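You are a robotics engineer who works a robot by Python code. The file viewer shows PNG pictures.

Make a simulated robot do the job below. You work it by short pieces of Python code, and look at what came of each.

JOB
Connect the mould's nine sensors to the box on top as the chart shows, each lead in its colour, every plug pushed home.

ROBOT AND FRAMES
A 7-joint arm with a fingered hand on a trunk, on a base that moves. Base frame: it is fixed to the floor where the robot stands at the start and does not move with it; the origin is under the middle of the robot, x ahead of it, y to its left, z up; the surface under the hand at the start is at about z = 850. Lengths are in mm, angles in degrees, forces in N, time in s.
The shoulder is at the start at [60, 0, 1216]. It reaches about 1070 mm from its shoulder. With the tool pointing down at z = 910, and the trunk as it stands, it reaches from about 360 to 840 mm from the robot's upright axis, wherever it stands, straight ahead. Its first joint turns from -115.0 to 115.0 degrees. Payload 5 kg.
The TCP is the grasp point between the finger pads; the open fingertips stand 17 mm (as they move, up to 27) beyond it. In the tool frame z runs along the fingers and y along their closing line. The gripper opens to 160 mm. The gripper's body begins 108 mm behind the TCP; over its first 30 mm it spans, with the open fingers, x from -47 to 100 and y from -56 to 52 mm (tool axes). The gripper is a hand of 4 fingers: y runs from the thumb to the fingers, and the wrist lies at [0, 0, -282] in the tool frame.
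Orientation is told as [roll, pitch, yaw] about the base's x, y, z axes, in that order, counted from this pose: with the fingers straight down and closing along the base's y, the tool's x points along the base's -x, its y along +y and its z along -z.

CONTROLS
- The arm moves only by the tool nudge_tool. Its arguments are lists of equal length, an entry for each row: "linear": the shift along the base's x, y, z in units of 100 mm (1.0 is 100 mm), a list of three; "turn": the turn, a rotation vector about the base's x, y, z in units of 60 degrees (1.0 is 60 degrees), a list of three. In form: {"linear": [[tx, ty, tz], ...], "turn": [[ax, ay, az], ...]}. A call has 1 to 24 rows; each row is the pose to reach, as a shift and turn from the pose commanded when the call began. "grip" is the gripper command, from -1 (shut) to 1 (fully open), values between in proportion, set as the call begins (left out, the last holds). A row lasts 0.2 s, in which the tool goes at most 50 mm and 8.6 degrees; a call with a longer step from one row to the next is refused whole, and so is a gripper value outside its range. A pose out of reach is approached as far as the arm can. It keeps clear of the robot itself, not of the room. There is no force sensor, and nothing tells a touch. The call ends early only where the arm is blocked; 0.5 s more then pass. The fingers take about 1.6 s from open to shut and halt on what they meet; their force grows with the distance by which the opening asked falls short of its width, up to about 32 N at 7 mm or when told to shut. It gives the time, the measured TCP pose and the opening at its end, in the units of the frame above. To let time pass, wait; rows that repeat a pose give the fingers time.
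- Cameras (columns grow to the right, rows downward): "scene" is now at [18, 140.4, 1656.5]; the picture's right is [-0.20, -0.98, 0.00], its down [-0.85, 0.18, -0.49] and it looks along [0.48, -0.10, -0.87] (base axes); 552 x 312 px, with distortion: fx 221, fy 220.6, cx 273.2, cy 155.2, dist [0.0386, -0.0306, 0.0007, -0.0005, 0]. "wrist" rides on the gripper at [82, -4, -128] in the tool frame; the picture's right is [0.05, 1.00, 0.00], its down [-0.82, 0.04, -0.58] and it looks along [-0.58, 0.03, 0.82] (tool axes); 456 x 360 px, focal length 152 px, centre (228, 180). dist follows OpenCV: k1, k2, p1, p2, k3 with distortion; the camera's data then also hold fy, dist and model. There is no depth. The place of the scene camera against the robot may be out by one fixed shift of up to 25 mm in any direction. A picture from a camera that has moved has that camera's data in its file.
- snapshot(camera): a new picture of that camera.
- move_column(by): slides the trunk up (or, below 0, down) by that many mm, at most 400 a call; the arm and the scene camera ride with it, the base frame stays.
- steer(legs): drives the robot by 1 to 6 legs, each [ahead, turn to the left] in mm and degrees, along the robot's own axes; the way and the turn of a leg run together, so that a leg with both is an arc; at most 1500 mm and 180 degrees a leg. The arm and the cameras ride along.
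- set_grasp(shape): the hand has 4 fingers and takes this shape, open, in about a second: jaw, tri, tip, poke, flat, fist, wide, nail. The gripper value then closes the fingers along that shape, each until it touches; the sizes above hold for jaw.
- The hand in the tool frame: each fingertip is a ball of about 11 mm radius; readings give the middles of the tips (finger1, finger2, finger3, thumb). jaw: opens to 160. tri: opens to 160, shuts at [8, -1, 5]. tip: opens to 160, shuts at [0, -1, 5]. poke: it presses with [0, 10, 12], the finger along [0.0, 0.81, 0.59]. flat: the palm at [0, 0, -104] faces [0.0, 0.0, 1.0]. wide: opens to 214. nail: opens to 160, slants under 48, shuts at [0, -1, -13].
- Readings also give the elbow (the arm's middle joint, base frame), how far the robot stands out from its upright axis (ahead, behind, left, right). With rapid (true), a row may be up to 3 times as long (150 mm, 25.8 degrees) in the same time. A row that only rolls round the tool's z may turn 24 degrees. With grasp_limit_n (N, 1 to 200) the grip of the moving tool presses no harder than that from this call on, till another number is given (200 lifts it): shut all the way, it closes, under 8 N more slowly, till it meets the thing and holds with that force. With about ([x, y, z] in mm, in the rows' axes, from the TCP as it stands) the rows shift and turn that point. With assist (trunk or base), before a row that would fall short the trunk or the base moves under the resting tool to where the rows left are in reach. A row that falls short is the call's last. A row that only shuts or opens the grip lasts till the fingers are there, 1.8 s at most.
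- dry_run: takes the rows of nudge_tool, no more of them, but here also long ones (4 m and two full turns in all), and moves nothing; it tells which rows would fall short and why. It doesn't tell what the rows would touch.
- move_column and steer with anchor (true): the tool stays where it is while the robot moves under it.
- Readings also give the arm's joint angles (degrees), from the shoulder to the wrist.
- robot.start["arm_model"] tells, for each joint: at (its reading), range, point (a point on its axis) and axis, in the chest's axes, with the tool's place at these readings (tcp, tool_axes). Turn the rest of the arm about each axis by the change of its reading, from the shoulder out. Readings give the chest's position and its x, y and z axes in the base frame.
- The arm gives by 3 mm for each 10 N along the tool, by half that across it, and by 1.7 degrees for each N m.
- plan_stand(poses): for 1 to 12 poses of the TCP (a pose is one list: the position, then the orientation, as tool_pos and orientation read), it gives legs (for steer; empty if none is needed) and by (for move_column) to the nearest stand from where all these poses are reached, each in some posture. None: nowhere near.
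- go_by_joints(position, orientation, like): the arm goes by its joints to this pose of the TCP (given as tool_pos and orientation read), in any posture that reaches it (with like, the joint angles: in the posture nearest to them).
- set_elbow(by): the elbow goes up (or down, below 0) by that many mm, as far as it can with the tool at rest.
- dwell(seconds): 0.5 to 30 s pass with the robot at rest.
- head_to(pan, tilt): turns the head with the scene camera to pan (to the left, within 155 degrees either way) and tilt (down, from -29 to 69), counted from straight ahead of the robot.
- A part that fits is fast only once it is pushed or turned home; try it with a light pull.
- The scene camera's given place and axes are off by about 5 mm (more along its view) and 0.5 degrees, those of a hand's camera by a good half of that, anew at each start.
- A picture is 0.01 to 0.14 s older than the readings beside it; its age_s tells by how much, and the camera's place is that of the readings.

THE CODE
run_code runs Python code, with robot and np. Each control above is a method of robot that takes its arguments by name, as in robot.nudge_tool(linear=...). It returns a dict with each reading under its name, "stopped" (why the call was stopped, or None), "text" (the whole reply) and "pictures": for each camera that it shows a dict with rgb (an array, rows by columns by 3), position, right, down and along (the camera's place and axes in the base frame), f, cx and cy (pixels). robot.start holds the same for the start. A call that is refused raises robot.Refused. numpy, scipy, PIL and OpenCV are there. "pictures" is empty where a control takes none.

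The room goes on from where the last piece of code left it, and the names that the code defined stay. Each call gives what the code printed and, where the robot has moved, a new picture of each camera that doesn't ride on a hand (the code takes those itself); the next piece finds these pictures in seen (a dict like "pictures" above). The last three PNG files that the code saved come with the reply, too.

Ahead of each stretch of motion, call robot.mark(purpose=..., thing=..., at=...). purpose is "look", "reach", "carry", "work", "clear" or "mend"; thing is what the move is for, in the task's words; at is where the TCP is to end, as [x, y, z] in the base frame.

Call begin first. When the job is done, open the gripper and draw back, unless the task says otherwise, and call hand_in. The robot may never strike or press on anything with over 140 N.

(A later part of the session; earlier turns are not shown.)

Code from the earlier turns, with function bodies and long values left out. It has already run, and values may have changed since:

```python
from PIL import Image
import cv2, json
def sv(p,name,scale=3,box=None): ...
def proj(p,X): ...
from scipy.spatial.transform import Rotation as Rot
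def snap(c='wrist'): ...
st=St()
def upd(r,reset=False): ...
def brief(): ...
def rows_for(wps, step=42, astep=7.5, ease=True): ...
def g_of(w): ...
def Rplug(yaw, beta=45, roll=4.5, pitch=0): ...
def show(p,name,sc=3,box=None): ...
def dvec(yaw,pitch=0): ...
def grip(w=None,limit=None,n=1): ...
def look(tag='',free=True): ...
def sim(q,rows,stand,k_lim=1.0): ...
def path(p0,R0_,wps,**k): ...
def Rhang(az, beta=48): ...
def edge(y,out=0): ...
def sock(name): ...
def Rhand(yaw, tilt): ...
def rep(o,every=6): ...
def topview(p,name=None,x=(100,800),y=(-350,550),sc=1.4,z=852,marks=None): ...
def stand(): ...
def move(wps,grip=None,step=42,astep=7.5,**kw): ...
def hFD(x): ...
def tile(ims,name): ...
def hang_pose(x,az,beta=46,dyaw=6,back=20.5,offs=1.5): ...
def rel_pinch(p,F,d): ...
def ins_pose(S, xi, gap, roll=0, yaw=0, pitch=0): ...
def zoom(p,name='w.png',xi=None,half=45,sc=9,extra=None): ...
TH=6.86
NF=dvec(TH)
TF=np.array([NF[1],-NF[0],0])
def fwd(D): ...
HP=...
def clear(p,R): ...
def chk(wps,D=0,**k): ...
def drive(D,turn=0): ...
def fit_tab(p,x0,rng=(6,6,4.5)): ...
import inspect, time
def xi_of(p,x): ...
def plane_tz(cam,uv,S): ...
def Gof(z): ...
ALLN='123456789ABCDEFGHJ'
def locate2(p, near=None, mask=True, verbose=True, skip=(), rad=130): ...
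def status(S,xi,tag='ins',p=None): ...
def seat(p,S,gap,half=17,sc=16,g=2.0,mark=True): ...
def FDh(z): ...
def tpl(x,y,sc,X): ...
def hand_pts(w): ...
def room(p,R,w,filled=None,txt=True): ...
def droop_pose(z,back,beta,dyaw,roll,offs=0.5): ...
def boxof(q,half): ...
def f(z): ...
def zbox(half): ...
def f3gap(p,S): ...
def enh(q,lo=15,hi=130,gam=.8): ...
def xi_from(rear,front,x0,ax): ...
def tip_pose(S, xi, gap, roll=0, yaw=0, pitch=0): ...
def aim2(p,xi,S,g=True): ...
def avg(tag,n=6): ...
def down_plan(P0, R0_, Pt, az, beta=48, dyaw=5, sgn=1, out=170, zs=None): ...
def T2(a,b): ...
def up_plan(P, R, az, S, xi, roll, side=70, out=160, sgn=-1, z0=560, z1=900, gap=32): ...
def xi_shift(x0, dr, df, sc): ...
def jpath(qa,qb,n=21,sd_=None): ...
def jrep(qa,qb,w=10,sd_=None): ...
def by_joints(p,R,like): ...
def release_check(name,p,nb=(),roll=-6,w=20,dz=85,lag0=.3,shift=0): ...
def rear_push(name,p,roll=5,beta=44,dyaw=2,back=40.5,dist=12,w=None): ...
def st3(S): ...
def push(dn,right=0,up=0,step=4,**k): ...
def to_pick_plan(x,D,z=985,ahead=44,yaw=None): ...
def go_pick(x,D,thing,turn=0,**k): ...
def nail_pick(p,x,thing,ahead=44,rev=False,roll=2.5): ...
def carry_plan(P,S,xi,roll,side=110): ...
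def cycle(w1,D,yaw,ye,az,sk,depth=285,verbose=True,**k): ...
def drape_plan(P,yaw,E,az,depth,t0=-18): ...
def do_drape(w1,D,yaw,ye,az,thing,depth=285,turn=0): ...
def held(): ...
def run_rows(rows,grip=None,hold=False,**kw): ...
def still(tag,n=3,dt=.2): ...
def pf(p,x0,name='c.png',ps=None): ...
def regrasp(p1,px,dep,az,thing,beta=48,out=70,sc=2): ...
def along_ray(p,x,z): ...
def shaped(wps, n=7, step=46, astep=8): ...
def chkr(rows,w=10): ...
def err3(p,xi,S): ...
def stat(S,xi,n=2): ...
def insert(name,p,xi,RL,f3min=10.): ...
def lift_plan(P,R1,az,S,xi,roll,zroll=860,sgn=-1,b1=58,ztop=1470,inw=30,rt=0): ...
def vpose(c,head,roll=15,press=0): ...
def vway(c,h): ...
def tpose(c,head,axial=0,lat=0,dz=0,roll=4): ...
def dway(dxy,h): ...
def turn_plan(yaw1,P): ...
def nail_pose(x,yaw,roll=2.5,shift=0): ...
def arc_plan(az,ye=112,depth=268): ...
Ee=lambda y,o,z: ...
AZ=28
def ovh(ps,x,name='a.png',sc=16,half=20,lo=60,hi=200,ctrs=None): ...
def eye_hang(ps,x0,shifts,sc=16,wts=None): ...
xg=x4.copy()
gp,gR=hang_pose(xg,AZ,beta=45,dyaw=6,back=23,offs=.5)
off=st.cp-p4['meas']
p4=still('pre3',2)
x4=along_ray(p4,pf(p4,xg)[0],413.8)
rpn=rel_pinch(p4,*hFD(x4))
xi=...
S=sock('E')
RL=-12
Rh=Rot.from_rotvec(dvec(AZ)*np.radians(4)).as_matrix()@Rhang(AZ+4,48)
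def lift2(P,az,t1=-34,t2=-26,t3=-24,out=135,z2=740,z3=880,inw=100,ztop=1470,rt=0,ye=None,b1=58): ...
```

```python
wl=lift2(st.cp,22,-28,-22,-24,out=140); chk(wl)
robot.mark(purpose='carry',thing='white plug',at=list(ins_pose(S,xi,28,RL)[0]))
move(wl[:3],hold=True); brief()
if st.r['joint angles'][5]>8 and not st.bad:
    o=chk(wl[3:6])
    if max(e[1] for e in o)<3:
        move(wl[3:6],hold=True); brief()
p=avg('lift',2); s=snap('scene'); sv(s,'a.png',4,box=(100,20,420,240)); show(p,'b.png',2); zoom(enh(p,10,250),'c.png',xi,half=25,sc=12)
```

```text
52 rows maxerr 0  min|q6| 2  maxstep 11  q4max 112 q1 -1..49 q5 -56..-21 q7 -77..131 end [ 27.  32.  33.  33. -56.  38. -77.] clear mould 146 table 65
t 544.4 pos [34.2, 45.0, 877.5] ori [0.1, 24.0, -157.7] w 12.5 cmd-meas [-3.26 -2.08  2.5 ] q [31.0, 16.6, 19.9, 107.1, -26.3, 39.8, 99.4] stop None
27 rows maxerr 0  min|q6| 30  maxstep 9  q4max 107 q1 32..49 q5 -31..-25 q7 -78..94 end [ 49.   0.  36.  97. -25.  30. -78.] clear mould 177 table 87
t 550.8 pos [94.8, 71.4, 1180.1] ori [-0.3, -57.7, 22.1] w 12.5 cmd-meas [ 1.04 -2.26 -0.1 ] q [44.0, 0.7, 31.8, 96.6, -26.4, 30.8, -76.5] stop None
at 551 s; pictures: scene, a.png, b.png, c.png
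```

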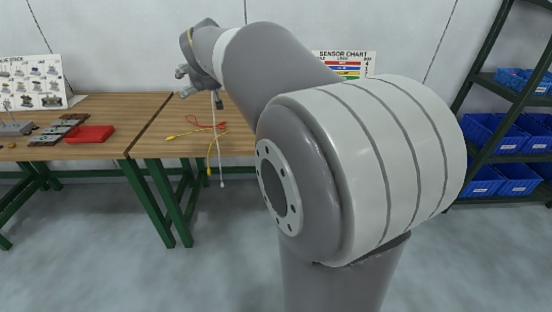

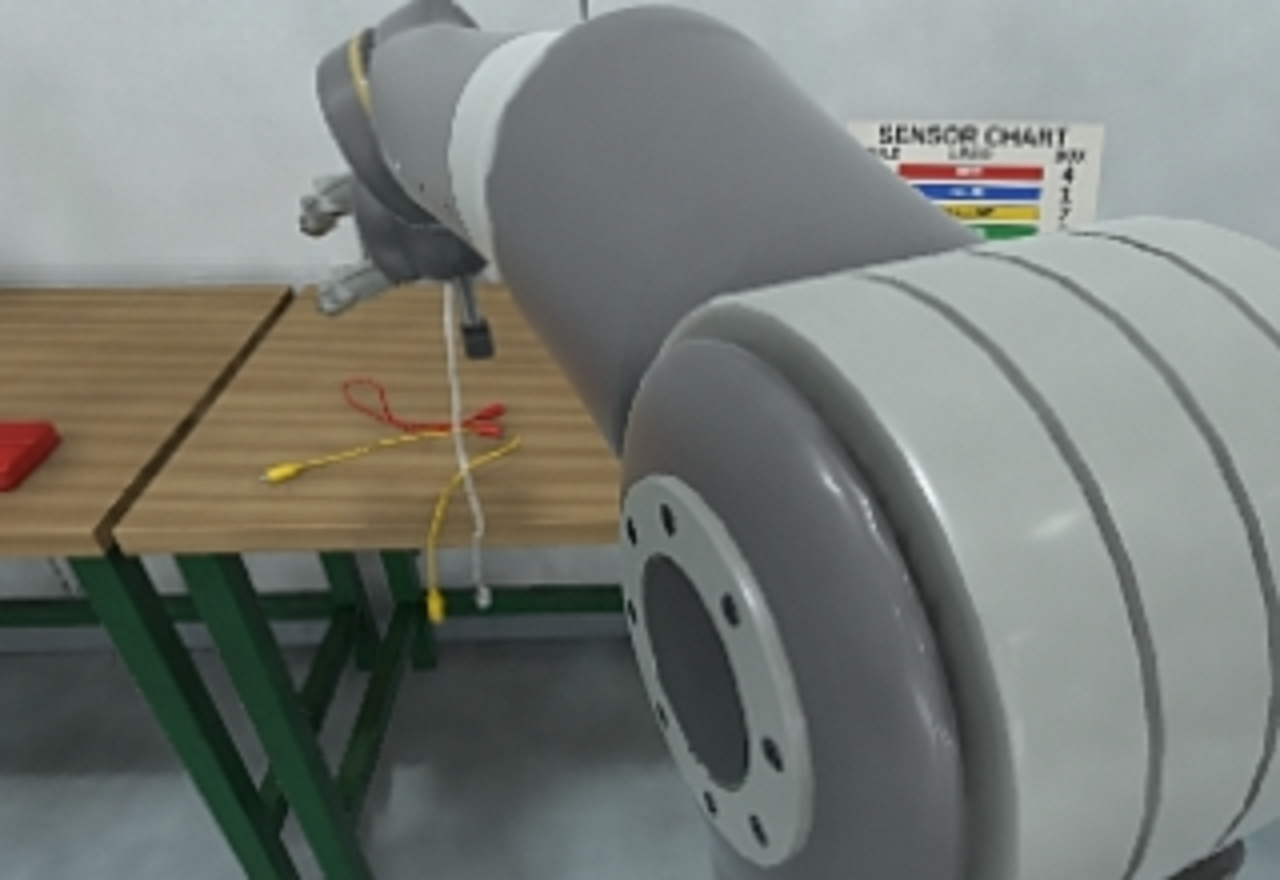

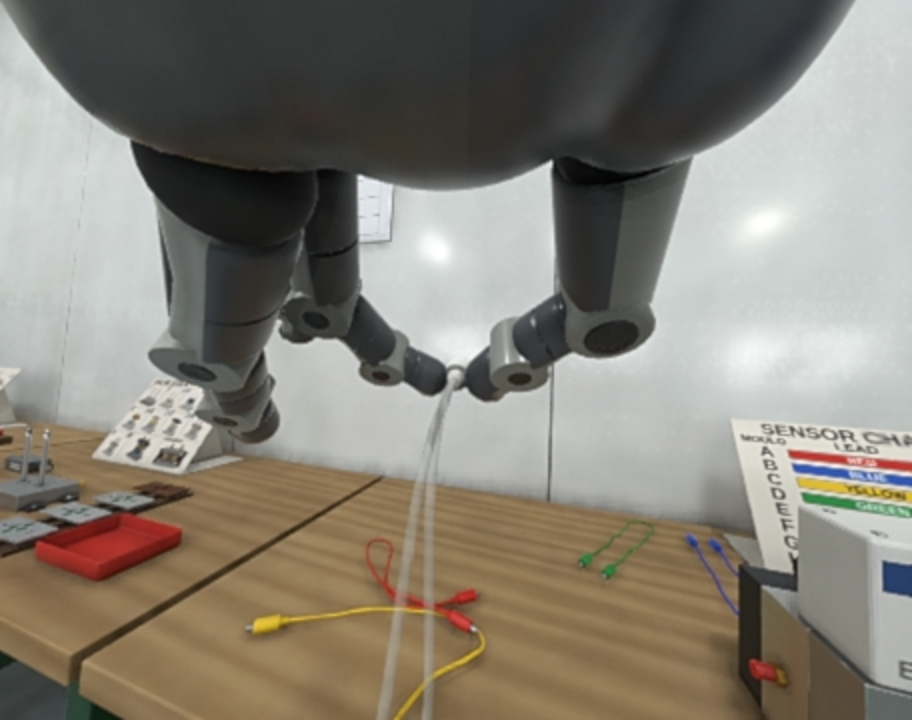

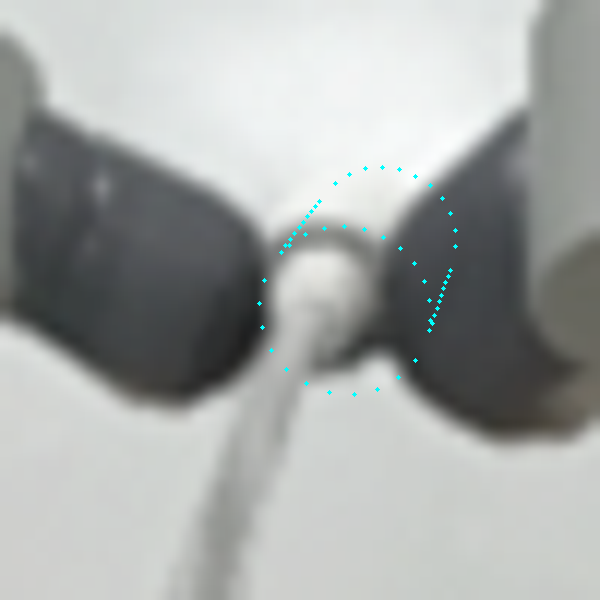

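```python
xi=xi_shift(xi,(-19,-13),(-19,-3),12); print(xi)
time.sleep(1.2)
Q1=S-150*NF-170*TF; Q1[2]=1110; Q2=S-135*NF-80*TF; Q2[2]=1000; p28,R28=ins_pose(S,xi,30,RL)
rows=shaped([(Q1,Rplug(14,56,0)),(Q2,Rplug(TH+3,50,RL*.6)),(p28-30*NF-14*TF+[0,0,12],R28,28),(p28,R28,16)]); ok=chkr(rows)
if ok and len(rows)<=24:
    run_rows(rows,hold=True); brief()
    p=status(S,xi,p=avg('ins',3)); Image.fromarray(aim2(p,xi,S,g=False)).save('a.png'); show(p,'b.png',2)
```

```text
[-2.36 -1.37  7.03 45.02  5.85]
24 rows maxerr 0  min|q6| 20  maxstep 10  q4max 111 q1 45..56 q5 -24..37 q7 -159..-79 end [  56.   26.   -2.   94.   32.   22. -158.] {'face': (np.float64(33.1), 'f3'), 'table': (np.float64(13.9), 'f1'), 'plug': (np.float64(18.9), 'thumb'), 'cord': (np.float64(12.7), 'thumb')}
t 558.9 pos [244.7, -379.5, 917.5] ori [-16.2, -42.8, 23.6] w 12.4 cmd-meas [ 0.1  -0.13 -0.11] q [58.4, 26.2, 1.0, 94.6, 29.1, 20.7, -155.7] stop None
rings 5(0.0,-0.0|0.8) 8(0.0,0.0|1.0) 9(-0.0,0.0|1.0) D(-0.6,0.1|0.3) corr [ 0.24  0.51 -0.66] sd [0.45 0.3  0.25]
{'gap': 30.2, 'tip_right': -1.26, 'tip_up': 0.46, 'yaw': -0.3, 'pitch': 0.2} lag n,t,z [ 0.2  1.4 -0.3] w 12.4 [-0.2, 14.6, 4.5] [0.4, -17.4, 3.4] dR [ 0.12 -0.15 -0.28]
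at 559 s; pictures: scene, a.png, b.png
```

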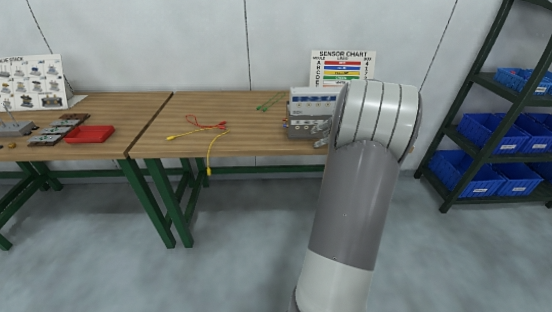

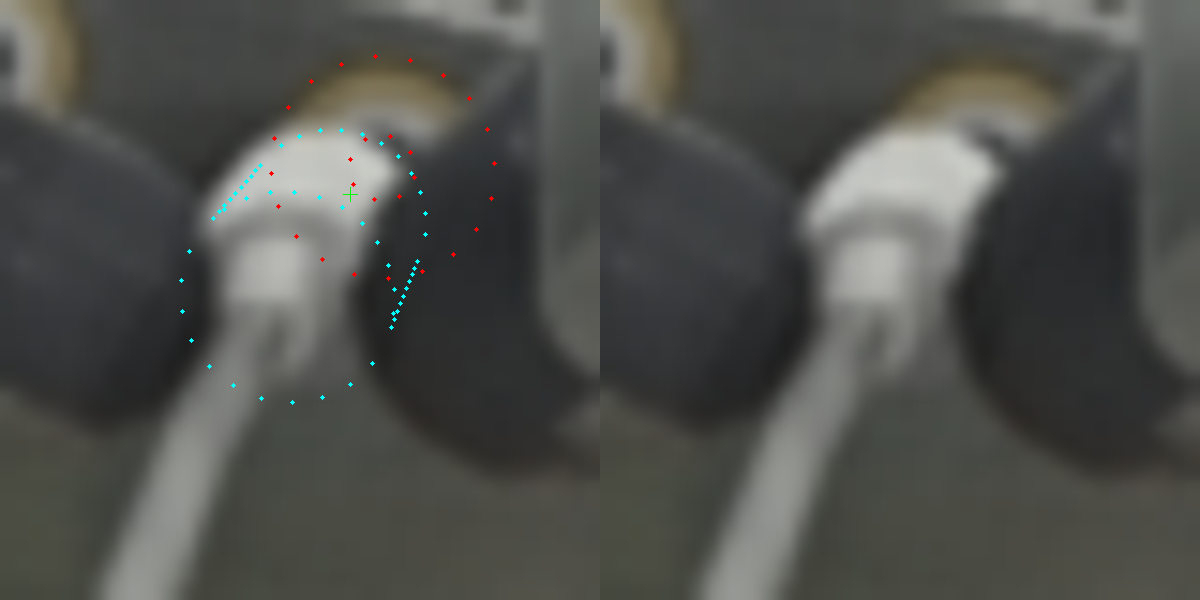

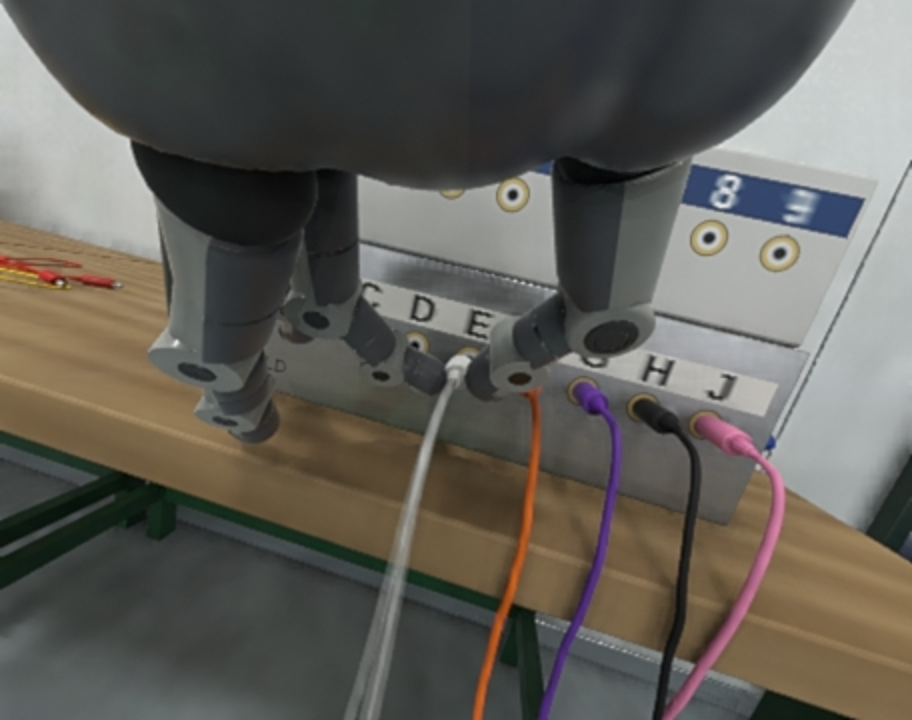

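```python
xi=xi_shift(xi,(-4,0),(-6,-2),15); print(xi)
p=insert('E',p,xi,RL)
```

```text
[-2.4  -1.03  7.04 44.71  5.4 ]
gap 14.5 tip [-1.  -0.1] lag -0.3 2.3 -0.3 f3 25.6 yaw 0.2 pitch -0.1 [-0.2, 14.6, 4.5] [0.4, -17.4, 3.4]
gap 14.1 tip [1.4 0.1] lag 0.1 1.1 -0.4 f3 25.2 yaw 0.2 pitch -0.0 [-0.2, 14.6, 4.5] [0.4, -17.4, 3.4]
gap 13.9 tip [ 0.4 -0. ] lag 0.5 0.5 -0.4 f3 25.0 yaw 0.2 pitch -0.0 [-0.2, 14.6, 4.5] [0.4, -17.4, 3.4]
gap 6.8 tip [0.6 0.1] lag 2.4 -0.4 -0.3 f3 17.9 yaw 0.2 pitch -0.1 [-0.2, 14.6, 4.5] [-0.3, -16.3, 3.1]
gap 0.8 tip [ 0.5 -0.5] lag 5.3 -1.9 0.2 f3 12.4 yaw 0.5 pitch -0.3 [0.1, 15.2, 4.1] [-0.3, -16.3, 3.1]
gap -0.6 tip [ 0.2 -0.1] lag 8.0 -2.8 -0.0 f3 12.1 yaw 1.1 pitch -0.5 [0.1, 15.2, 4.1] [0.1, -15.3, 2.2]
at 571 s; pictures: scene, a.png
```

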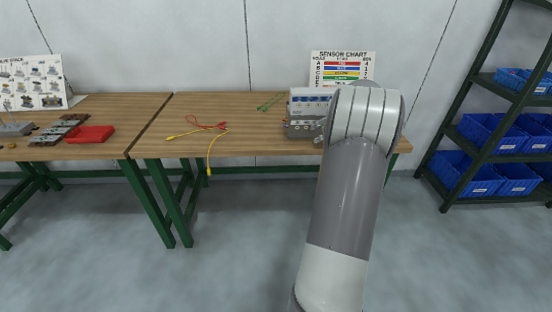

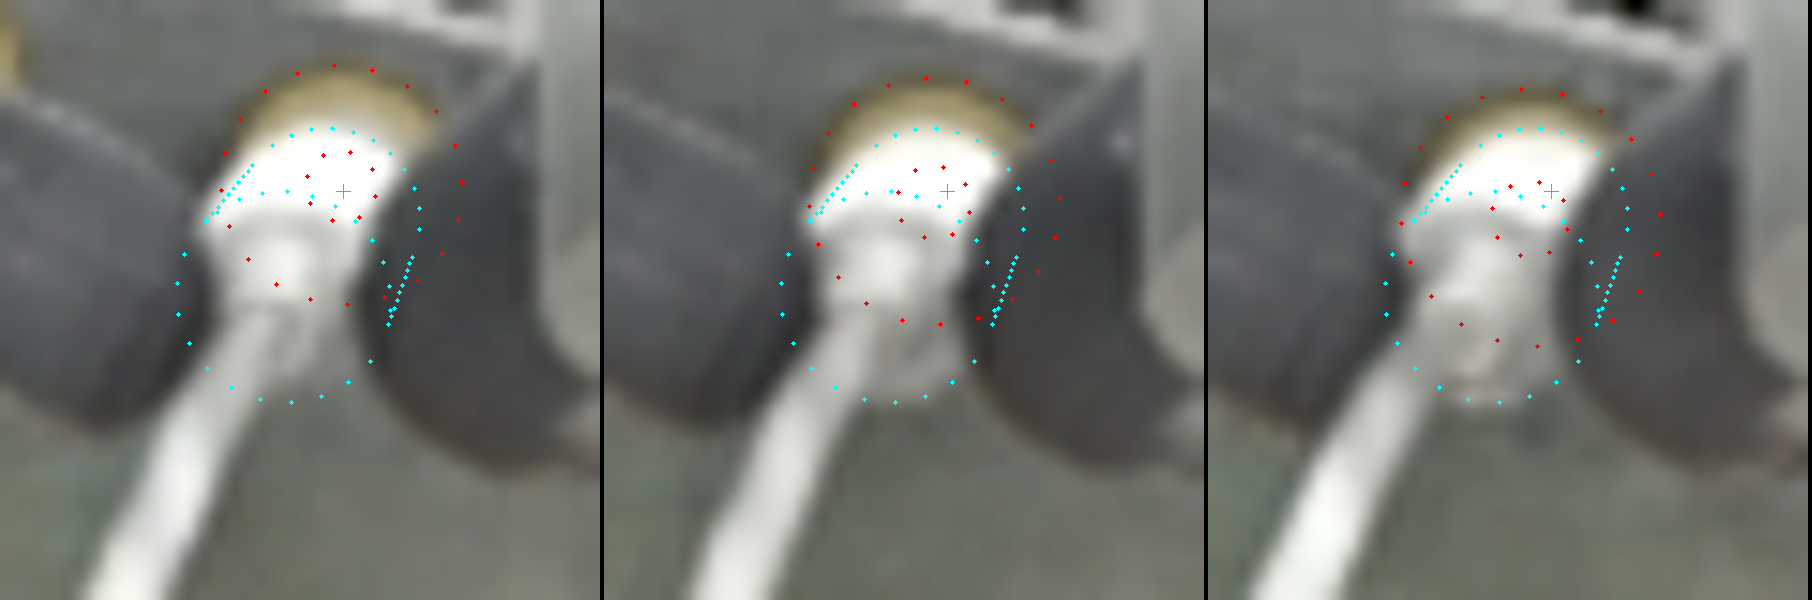

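```python
p=release_check('E',p,('F',),lag0=.3)
```

```text
eased lag [ 1.8 -0.2 -0.2] moved back 1.5
t 574.5 pos [253.9, -378.2, 1001.0] ori [-8.4, -43.8, 16.8] w 20.5 cmd-meas [-0.2  -1.04  1.66] q [55.7, 24.3, -4.0, 84.1, 20.4, 37.7, -148.4] stop None
rings 4(-0.0,-0.0|0.9) 5(0.0,-0.0|1.0) 9(-0.0,-0.0|1.0) A(-0.4,-0.5|0.2) B(0.0,-0.0|0.9) C(0.0,0.0|1.0) D(-0.0,0.0|1.0) corr [ 0.06 -0.04  1.57] sd [0.16 0.15 0.14]
E gap,right,up,yaw,pitch [-1.74 -0.03  0.03 -0.23 -0.11] rms 4.8
F gap,right,up,yaw,pitch [-0.21  0.06  0.03 -0.61 -0.08] rms 5.4
at 574 s; pictures: scene, a.png, b.png
```

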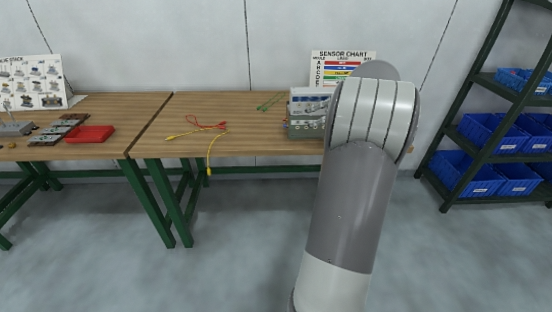

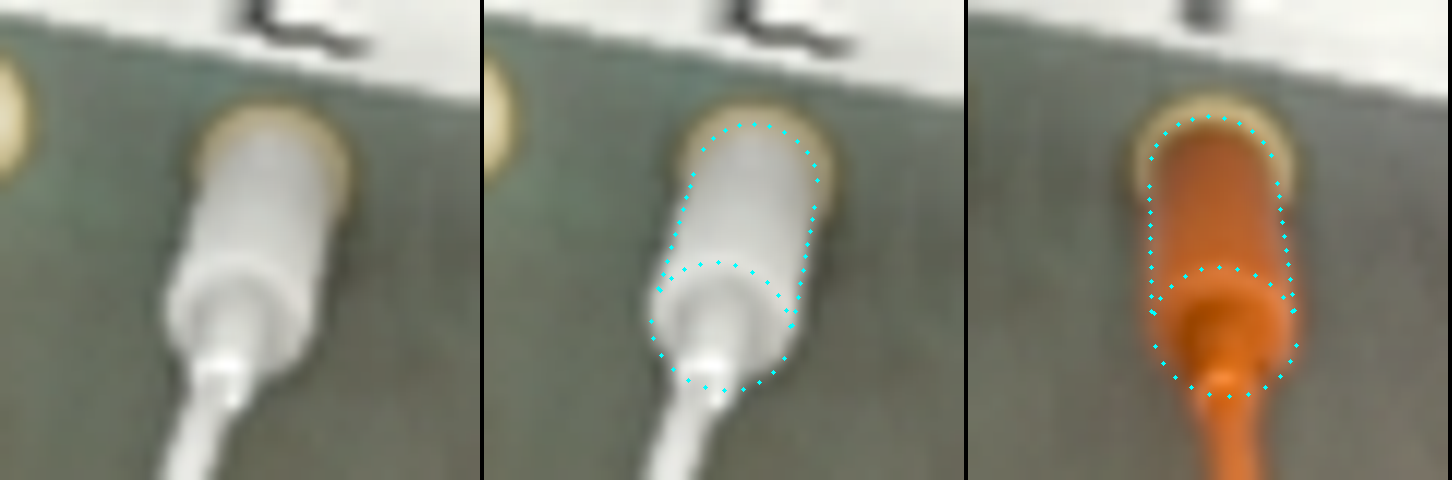

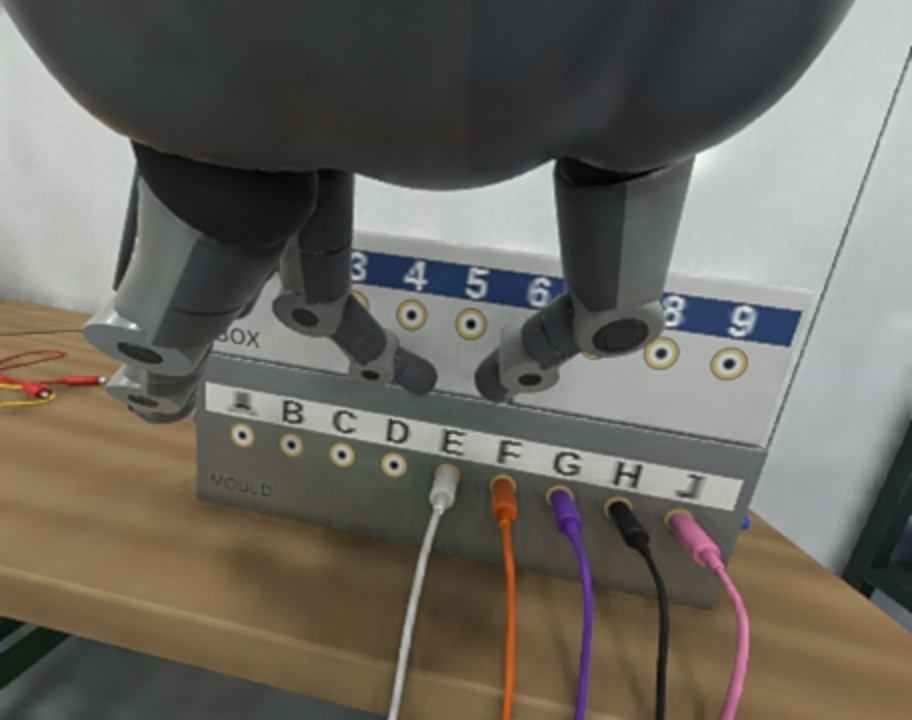

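```python
x0=(572,6,160)
p=go_pick(x0,500,'green plug',z=965,ahead=44)
if p is not None:
    x=fit_tab(p,x0); xt=fit_tab(p,(558,-31,160)); print(x,xt); show(p,'a.png',2); topview(p,'b.png',x=(300,850),y=(-300,250),sc=1.6,z=853,marks=[(*x[:2],4),(*xt[:2],4)])
```

```text
33 rows maxerr 0  min|q6| 41  maxstep 12  q4max 92 q1 12..50 q5 -32..13 q7 -137..50 end [ 28.  48. -52.  52.  -2. 114.  50.] clear mould -26 table 98
drive stopped in leg 1: the robot was blocked; the commanded pose is now the measured one [-446.8, -190.3, 953.5] 43.3 [255.7, -231.4, 962.3] w 14.4
t 590.1 pos [256.4, -229.4, 962.2] ori [-3.0, 4.0, 164.9] w 160.1 cmd-meas [-0.7 -2.   0.1] q [24.4, 42.0, -51.6, 63.3, 3.7, 101.8, 47.6] stop None
Traceback (most recent call last):
  File "code242", line 4, in <module>
    x=fit_tab(p,x0); xt=fit_tab(p,(558,-31,160)); print(x,xt); show(p,'a.png',2); topview(p,'b.png',x=(300,850),y=(-300,250),sc=1.6,z=853,marks=[(*x[:2],4),(*xt[:2],4)])
  File "code76", line 3, in fit_tab
    x,s=fit_table(p,x0,rng=rng,cam=p['cam']); w=Win(p,p['cam'],*tFD(x),ss=3,pad=3)
                                                ~~~^^^^^^^^^^^^^^^^^^^^^^^^^^^^^^^
  File "code49", line 26, in __init__
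    f=s.feats(F,d)[0]; core=(f[...,0]+f[...,6]+f[...,7])>.3
      ~~~~~~~^^^^^
  File "code49", line 39, in feats
    f=np.stack(ch,-1).astype(np.float32).reshape(s.sh[0]//s.ss,s.ss,s.sh[1]//s.ss,s.ss,-1).mean((1,3))
      ~~~~~~~~~~~~~~~~~~~~~~~~~~~~~~~~~~~~~~~~~~^^^^^^^^^^^^^^^^^^^^^^^^^^^^^^^^^^^^^^^^^^
ValueError: cannot reshape array of size 0 into shape (0,3,0,3,newaxis)
at 590 s; pictures: scene
```

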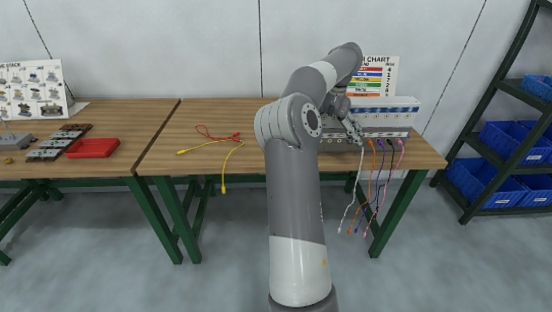

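```python
print(st.r['text']); s=snap('scene'); sv(s,'a.png',6,box=(270,30,450,200)); p=avg('bump',2); show(p,'b.png',2)
print(HP); print(clear(st.p,st.R))
```

```text
t: 590.1
tool_pos: [256.4, -229.4, 962.2]
orientation: [-3.0, 4.0, 164.9]
width: 160.1
shape: nail
fingertips: [[29.8, 124.0, -14.6], [0.3, 88.8, 6.7], [-29.8, 125.5, -14.8], [0.4, -85.7, 6.9]]
joint angles: [24.4, 42.0, -51.6, 63.3, 3.7, 101.8, 47.6]
elbow: [-129.7, -90.4, 1224.4]
trunk travel left (down, up): [-563.0, 427.0]
robot x, y, heading: [-445.2, -188.2, 43.5]
stands out: [579.0, 302.0, 345.0, 620.0]
chest position: [-446.2, -189.6, 953.3]
chest axes: [[0.7264, 0.6872, -0.0008], [-0.6872, 0.7264, 0.0001], [0.0006, 0.0005, 1.0]]
head pan, tilt: [-38.0, 38.0]
[[   0.   25.    5.   12.]
 [   0.  -27.    4.   13.]
 [  30.  123.  -13.   13.]
 [ -30.  123.  -13.   13.]
 [  30.   85.  -60.   16.]
 [ -30.   85.  -60.   16.]
 [   0.  -62.  -48.   18.]
 [   0.   55.  -50.   15.]
 [  91.   -2. -143.   22.]
 [ -52.    0. -143.   20.]
 [   0.    0. -140.   56.]
 [   0.    0. -220.   48.]
 [   0.    0. -282.   55.]]
(np.float64(-9.239438276153484), np.float64(93.91380367090744))
at 590 s; pictures: a.png, b.png
```

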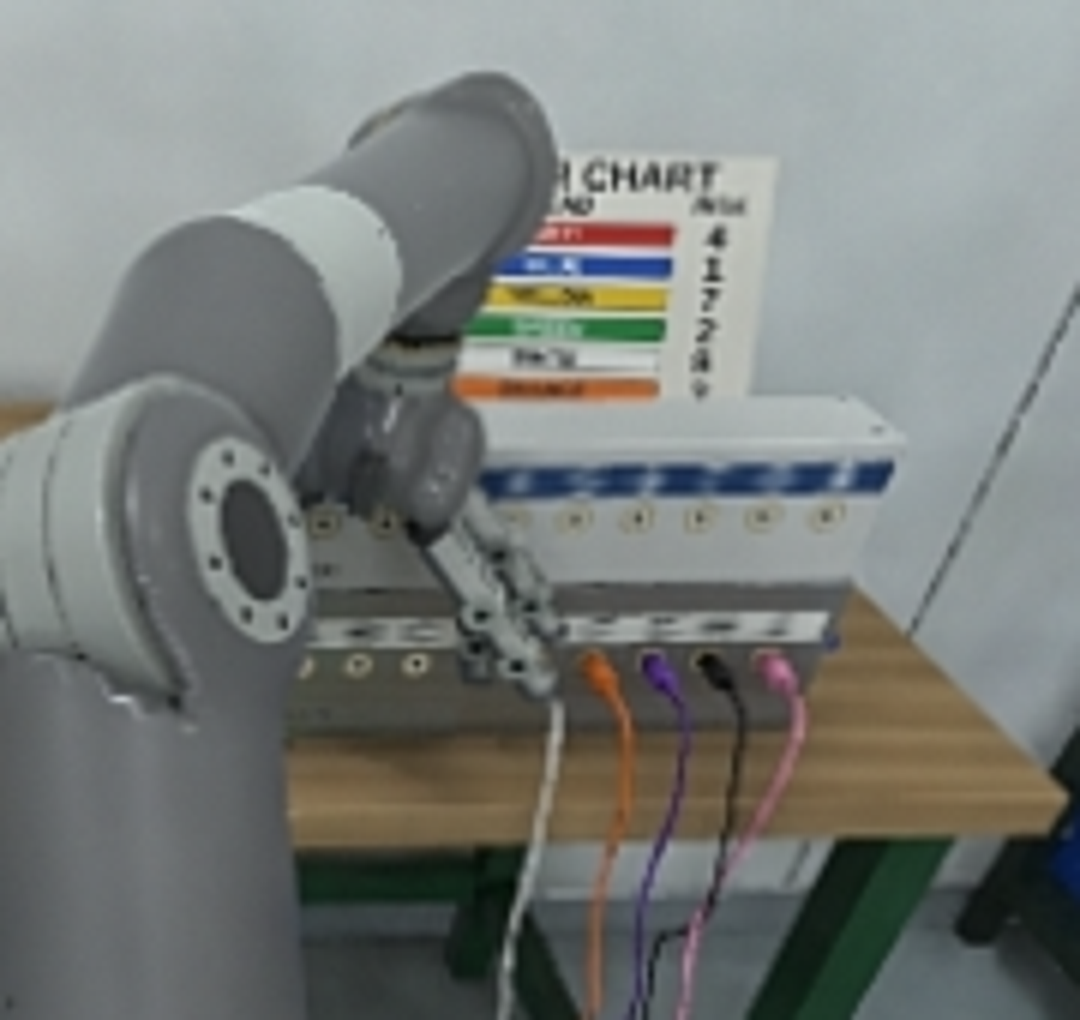

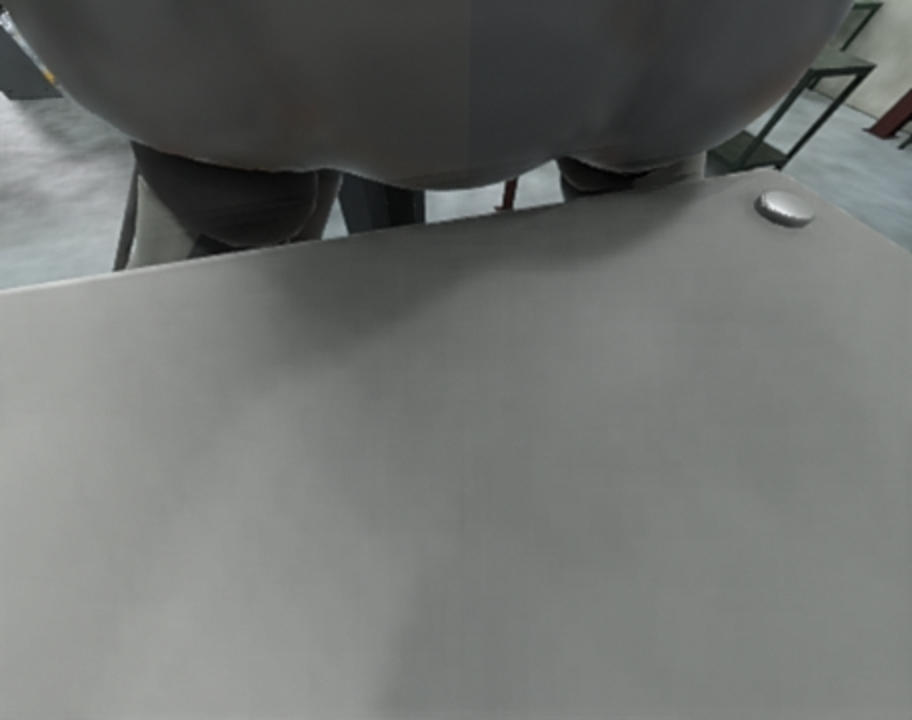

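```python
upd(st.r,True)
robot.mark(purpose='mend',thing='green plug',at=[170,-60,985])
w=[(st.cp-30*NF+[0,0,4],st.cR,10),(st.cp-105*NF+[0,0,15],Rhand(165,0),25),(np.array([150,-130,985.]),Rhand(162,0)),(np.array([170,-50,985.]),Rhand(160,0))]
rows=rows_for(w); print(np.array([clear(*r_) for r_ in rows])[:,0].round(0))
move(w); brief()
s=snap('scene'); P=np.array([sock(k) for k in ALLN]); im=np.array(Image.fromarray(s['rgb']).crop((290,90,440,160)).resize((1200,560),Image.BICUBIC))
for a in proj(s,P): cv2.circle(im,(int((a[0]+.5-290)*8),int((a[1]+.5-90)*8)),3,(255,0,0),-1)
Image.fromarray(im).save('a.png')
```

```text
[-2.  5. 12. 18. 19. 24. 32. 43. 43. 43. 46. 60. 87.]
t 593.3 pos [171.9, -53.4, 985.5] ori [0.2, -0.1, 159.2] w 160.1 cmd-meas [-1.9  3.4 -0.5] q [-2.3, 32.9, -56.9, 76.2, -5.1, 102.7, 69.9] stop None
at 593 s; pictures: scene, a.png
```

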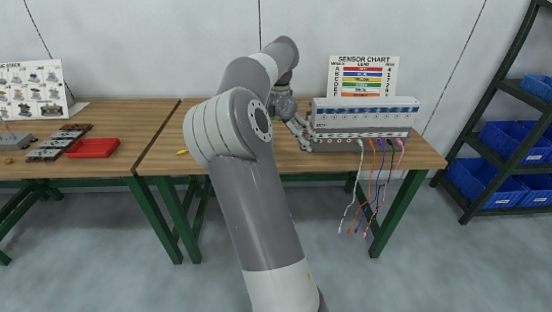

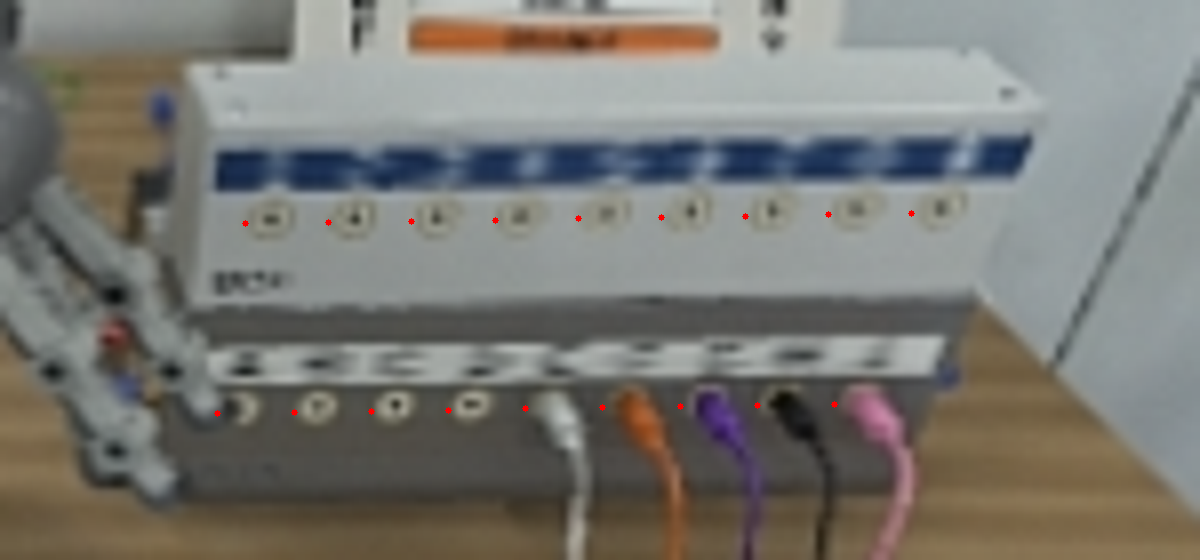

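```python
ims=[]
for nm in ('S1','Sx','SB'):
    q=globals()[nm]; uv=proj(q,P); c=uv.mean(0); print(nm,q['position'],np.linalg.norm(P.mean(0)-q['position']),c)
    x0_,y0_=int(c[0])-75,int(c[1])-30
    im=np.array(Image.fromarray(q['rgb']).crop((x0_,y0_,x0_+150,y0_+60)).resize((1200,480),Image.BICUBIC))
    for a in uv: cv2.circle(im,(int((a[0]+.5-x0_)*8),int((a[1]+.5-y0_)*8)),3,(255,0,0),-1)
    ims.append(im)
Image.fromarray(np.vstack(ims)).save('a.png')
```

```text
S1 [-264.    46.3 1676.4] 998.150310574515 [317.28 148.28]
Sx [-636.98 -222.09 1435.24] 1058.56675640393 [322.26 111.05]
SB [-136.6  200.7 1665. ] 1003.0928882710715 [  65929.55 -169449.39]
at 593 s; pictures: a.png
```

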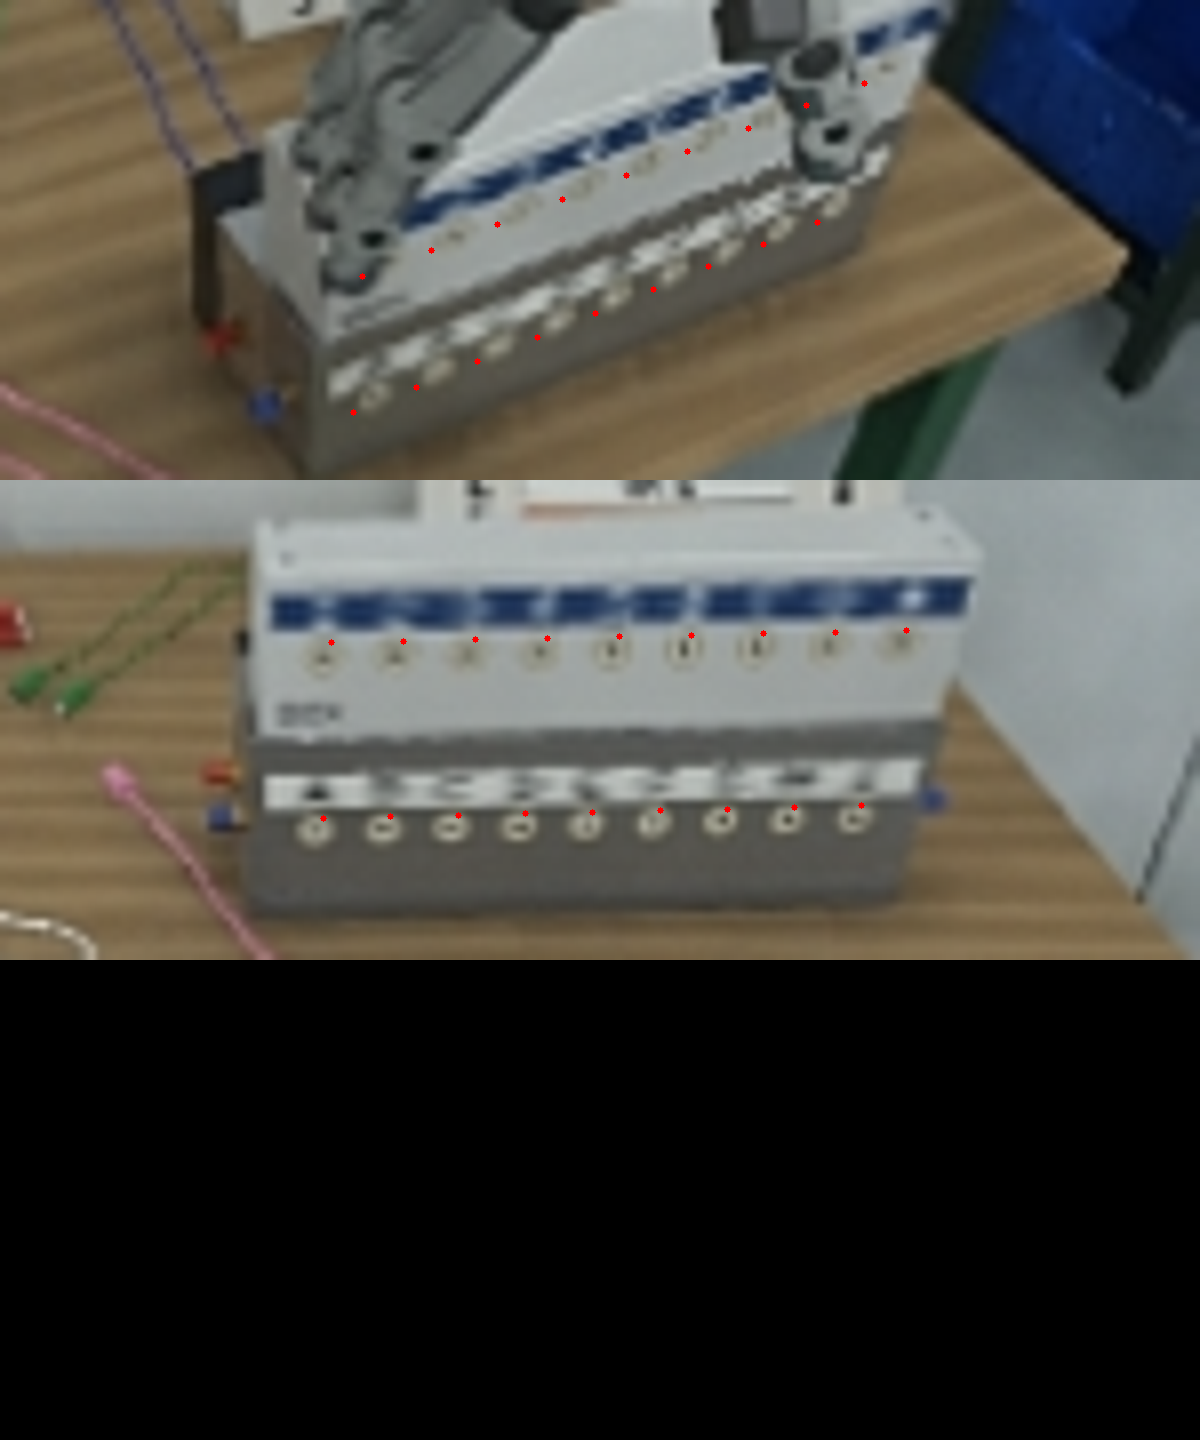

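```python
def safe(wps,D=0,mm=18,tm=-5,**k):
    rows=rows_for(wps,**k) if wps else [(st.cp,st.cR)]; o=sim(st.r['joint angles'],rows,stand()); cl=[clear(*r_) for r_ in rows]
    if D: cl+=[clear(rows[-1][0]+fwd(D*s),rows[-1][1]) for s in np.linspace(0,1,25)]
    cl=np.array(cl).min(0); ok=cl[0]>=mm and cl[1]>=tm and max(e[1] for e in o)<4
    print(len(rows),'rows',rep(o) if len(o)>1 else '','clear mould %.0f table %.0f'%tuple(cl),'OK' if ok else 'NOT SAFE'); return ok
def go_pick(x,D,thing,turn=0,**k):
    w=to_pick_plan(x,D,**k)
    if not safe(w,D,mm=25): print('NOT MOVED'); return None
    robot.mark(purpose='reach',thing=thing,at=list(w[-1][0]+fwd(D)))
    move(w,step=46,astep=8)
    if st.bad: return None
    r=drive(D,turn)
    if r['stopped']: return None
    upd(robot.set_grasp(shape='nail')); brief()
    return look('field')
robot.mark(purpose='reach',thing='green plug',at=[531,21,965])
if safe([],360,mm=40):
    r=drive(360)
    w=[(np.array([531,21,965.]),Rhand(160,0))]
    if not r['stopped'] and safe(w,mm=25):
        move(w,grip=g_of(80)); brief(); p=look('field')
        x=fit_tab(p,x0:=(572,6,160)); xt=fit_tab(p,(558,-31,160)); print(x,xt); show(p,'a.png',2); topview(p,'b.png',x=(300,850),y=(-300,250),sc=1.6,z=853,marks=[(*x[:2],4),(*xt[:2],4)])
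```

```text
1 rows  clear mould 68 table 118 OK
drive None [-188.1, 55.2, 953.7] 43.1 [432.7, 186.9, 984.9] w 160.1
5 rows maxerr 0  min|q6| 104  maxstep 8  q4max 73 q1 4..29 q5 -4..-3 q7 51..65 end [ 29.  48. -50.  50.  -3. 114.  51.] clear mould 58 table 98 OK
t 597.2 pos [531.6, 21.2, 965.8] ori [0.2, -0.1, 160.0] w 89.6 cmd-meas [-0.6 -0.2 -0.8] q [28.8, 48.0, -49.1, 50.1, -3.6, 114.2, 51.1] stop None
[573.95   6.36 156.42] [557.91 -30.02 157.58]
at 597 s; pictures: scene, a.png, b.png
```

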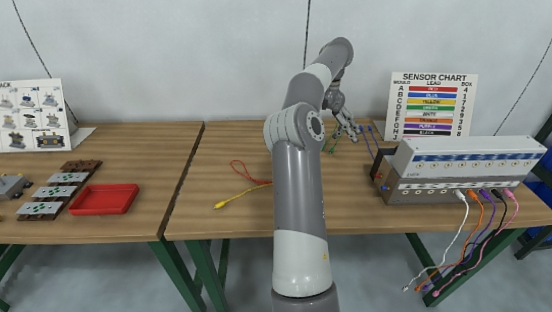

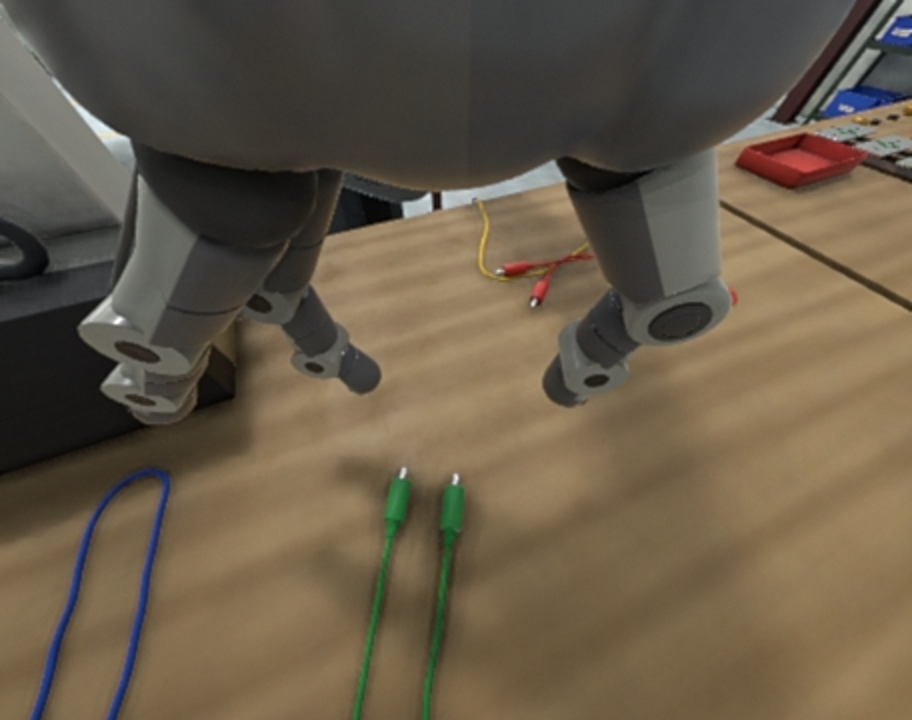

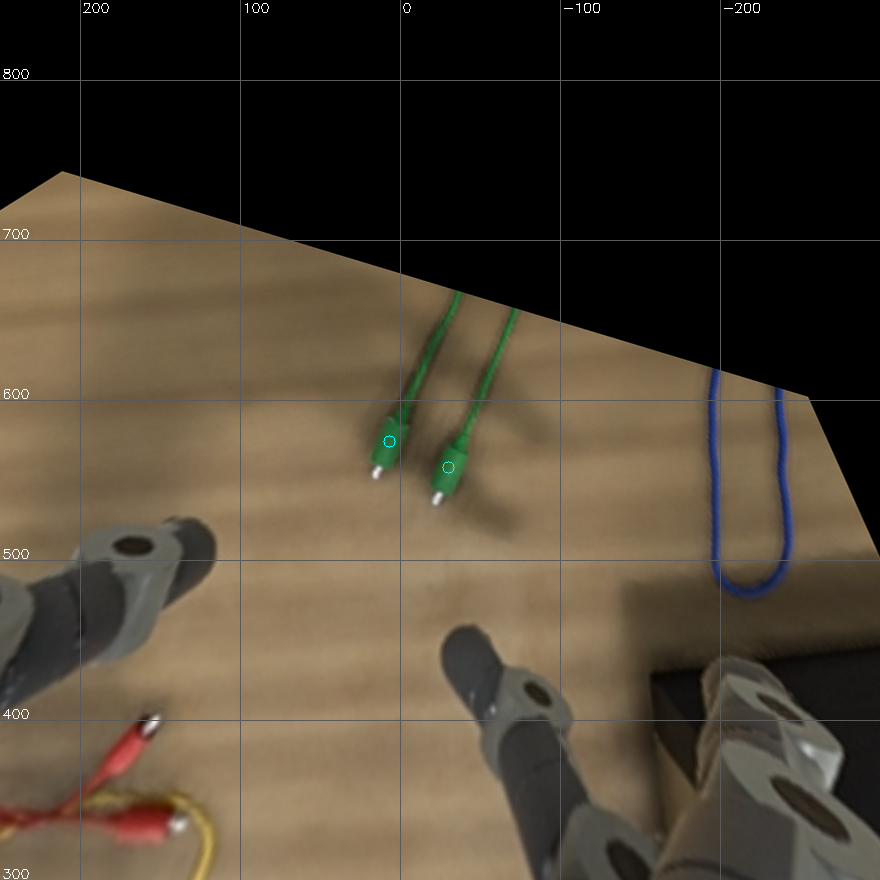

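```python
gp,gR=nail_pose(x,x[2]); print(clear(gp+dvec(x[2])*44,gR))
p=nail_pick(p,x,'green plug',ahead=44); brief()
```

```text
(np.float64(40.612326711477245), np.float64(-13.0))
plug [573.56   6.23 156.46] w 26.3
at [-1.5  -0.4  -0.91] lag [ 1.5   0.4  -0.59] [[29.6, 122.9, -13.6], [-0.1, 24.4, -12.6], [-29.8, 125.5, -14.8], [-0.3, -26.6, -14.1]] dR [ 0.03 -0.06  0.18]
plug now [574.3    4.85 156.93]
w 11.6 9.1 [[30.2, 109.0, -2.5], [-0.2, 14.3, -11.4], [-30.1, 109.6, -3.2], [0.4, -20.0, -13.0]]
t 604.1 pos [575.0, 2.0, 869.2] ori [2.7, 0.0, 156.6] w 9.1 cmd-meas [-1.44  0.41  0.8 ] q [32.8, 58.9, -47.7, 43.6, 2.3, 107.7, 58.7] stop None
at 604 s; pictures: scene, a.png
```

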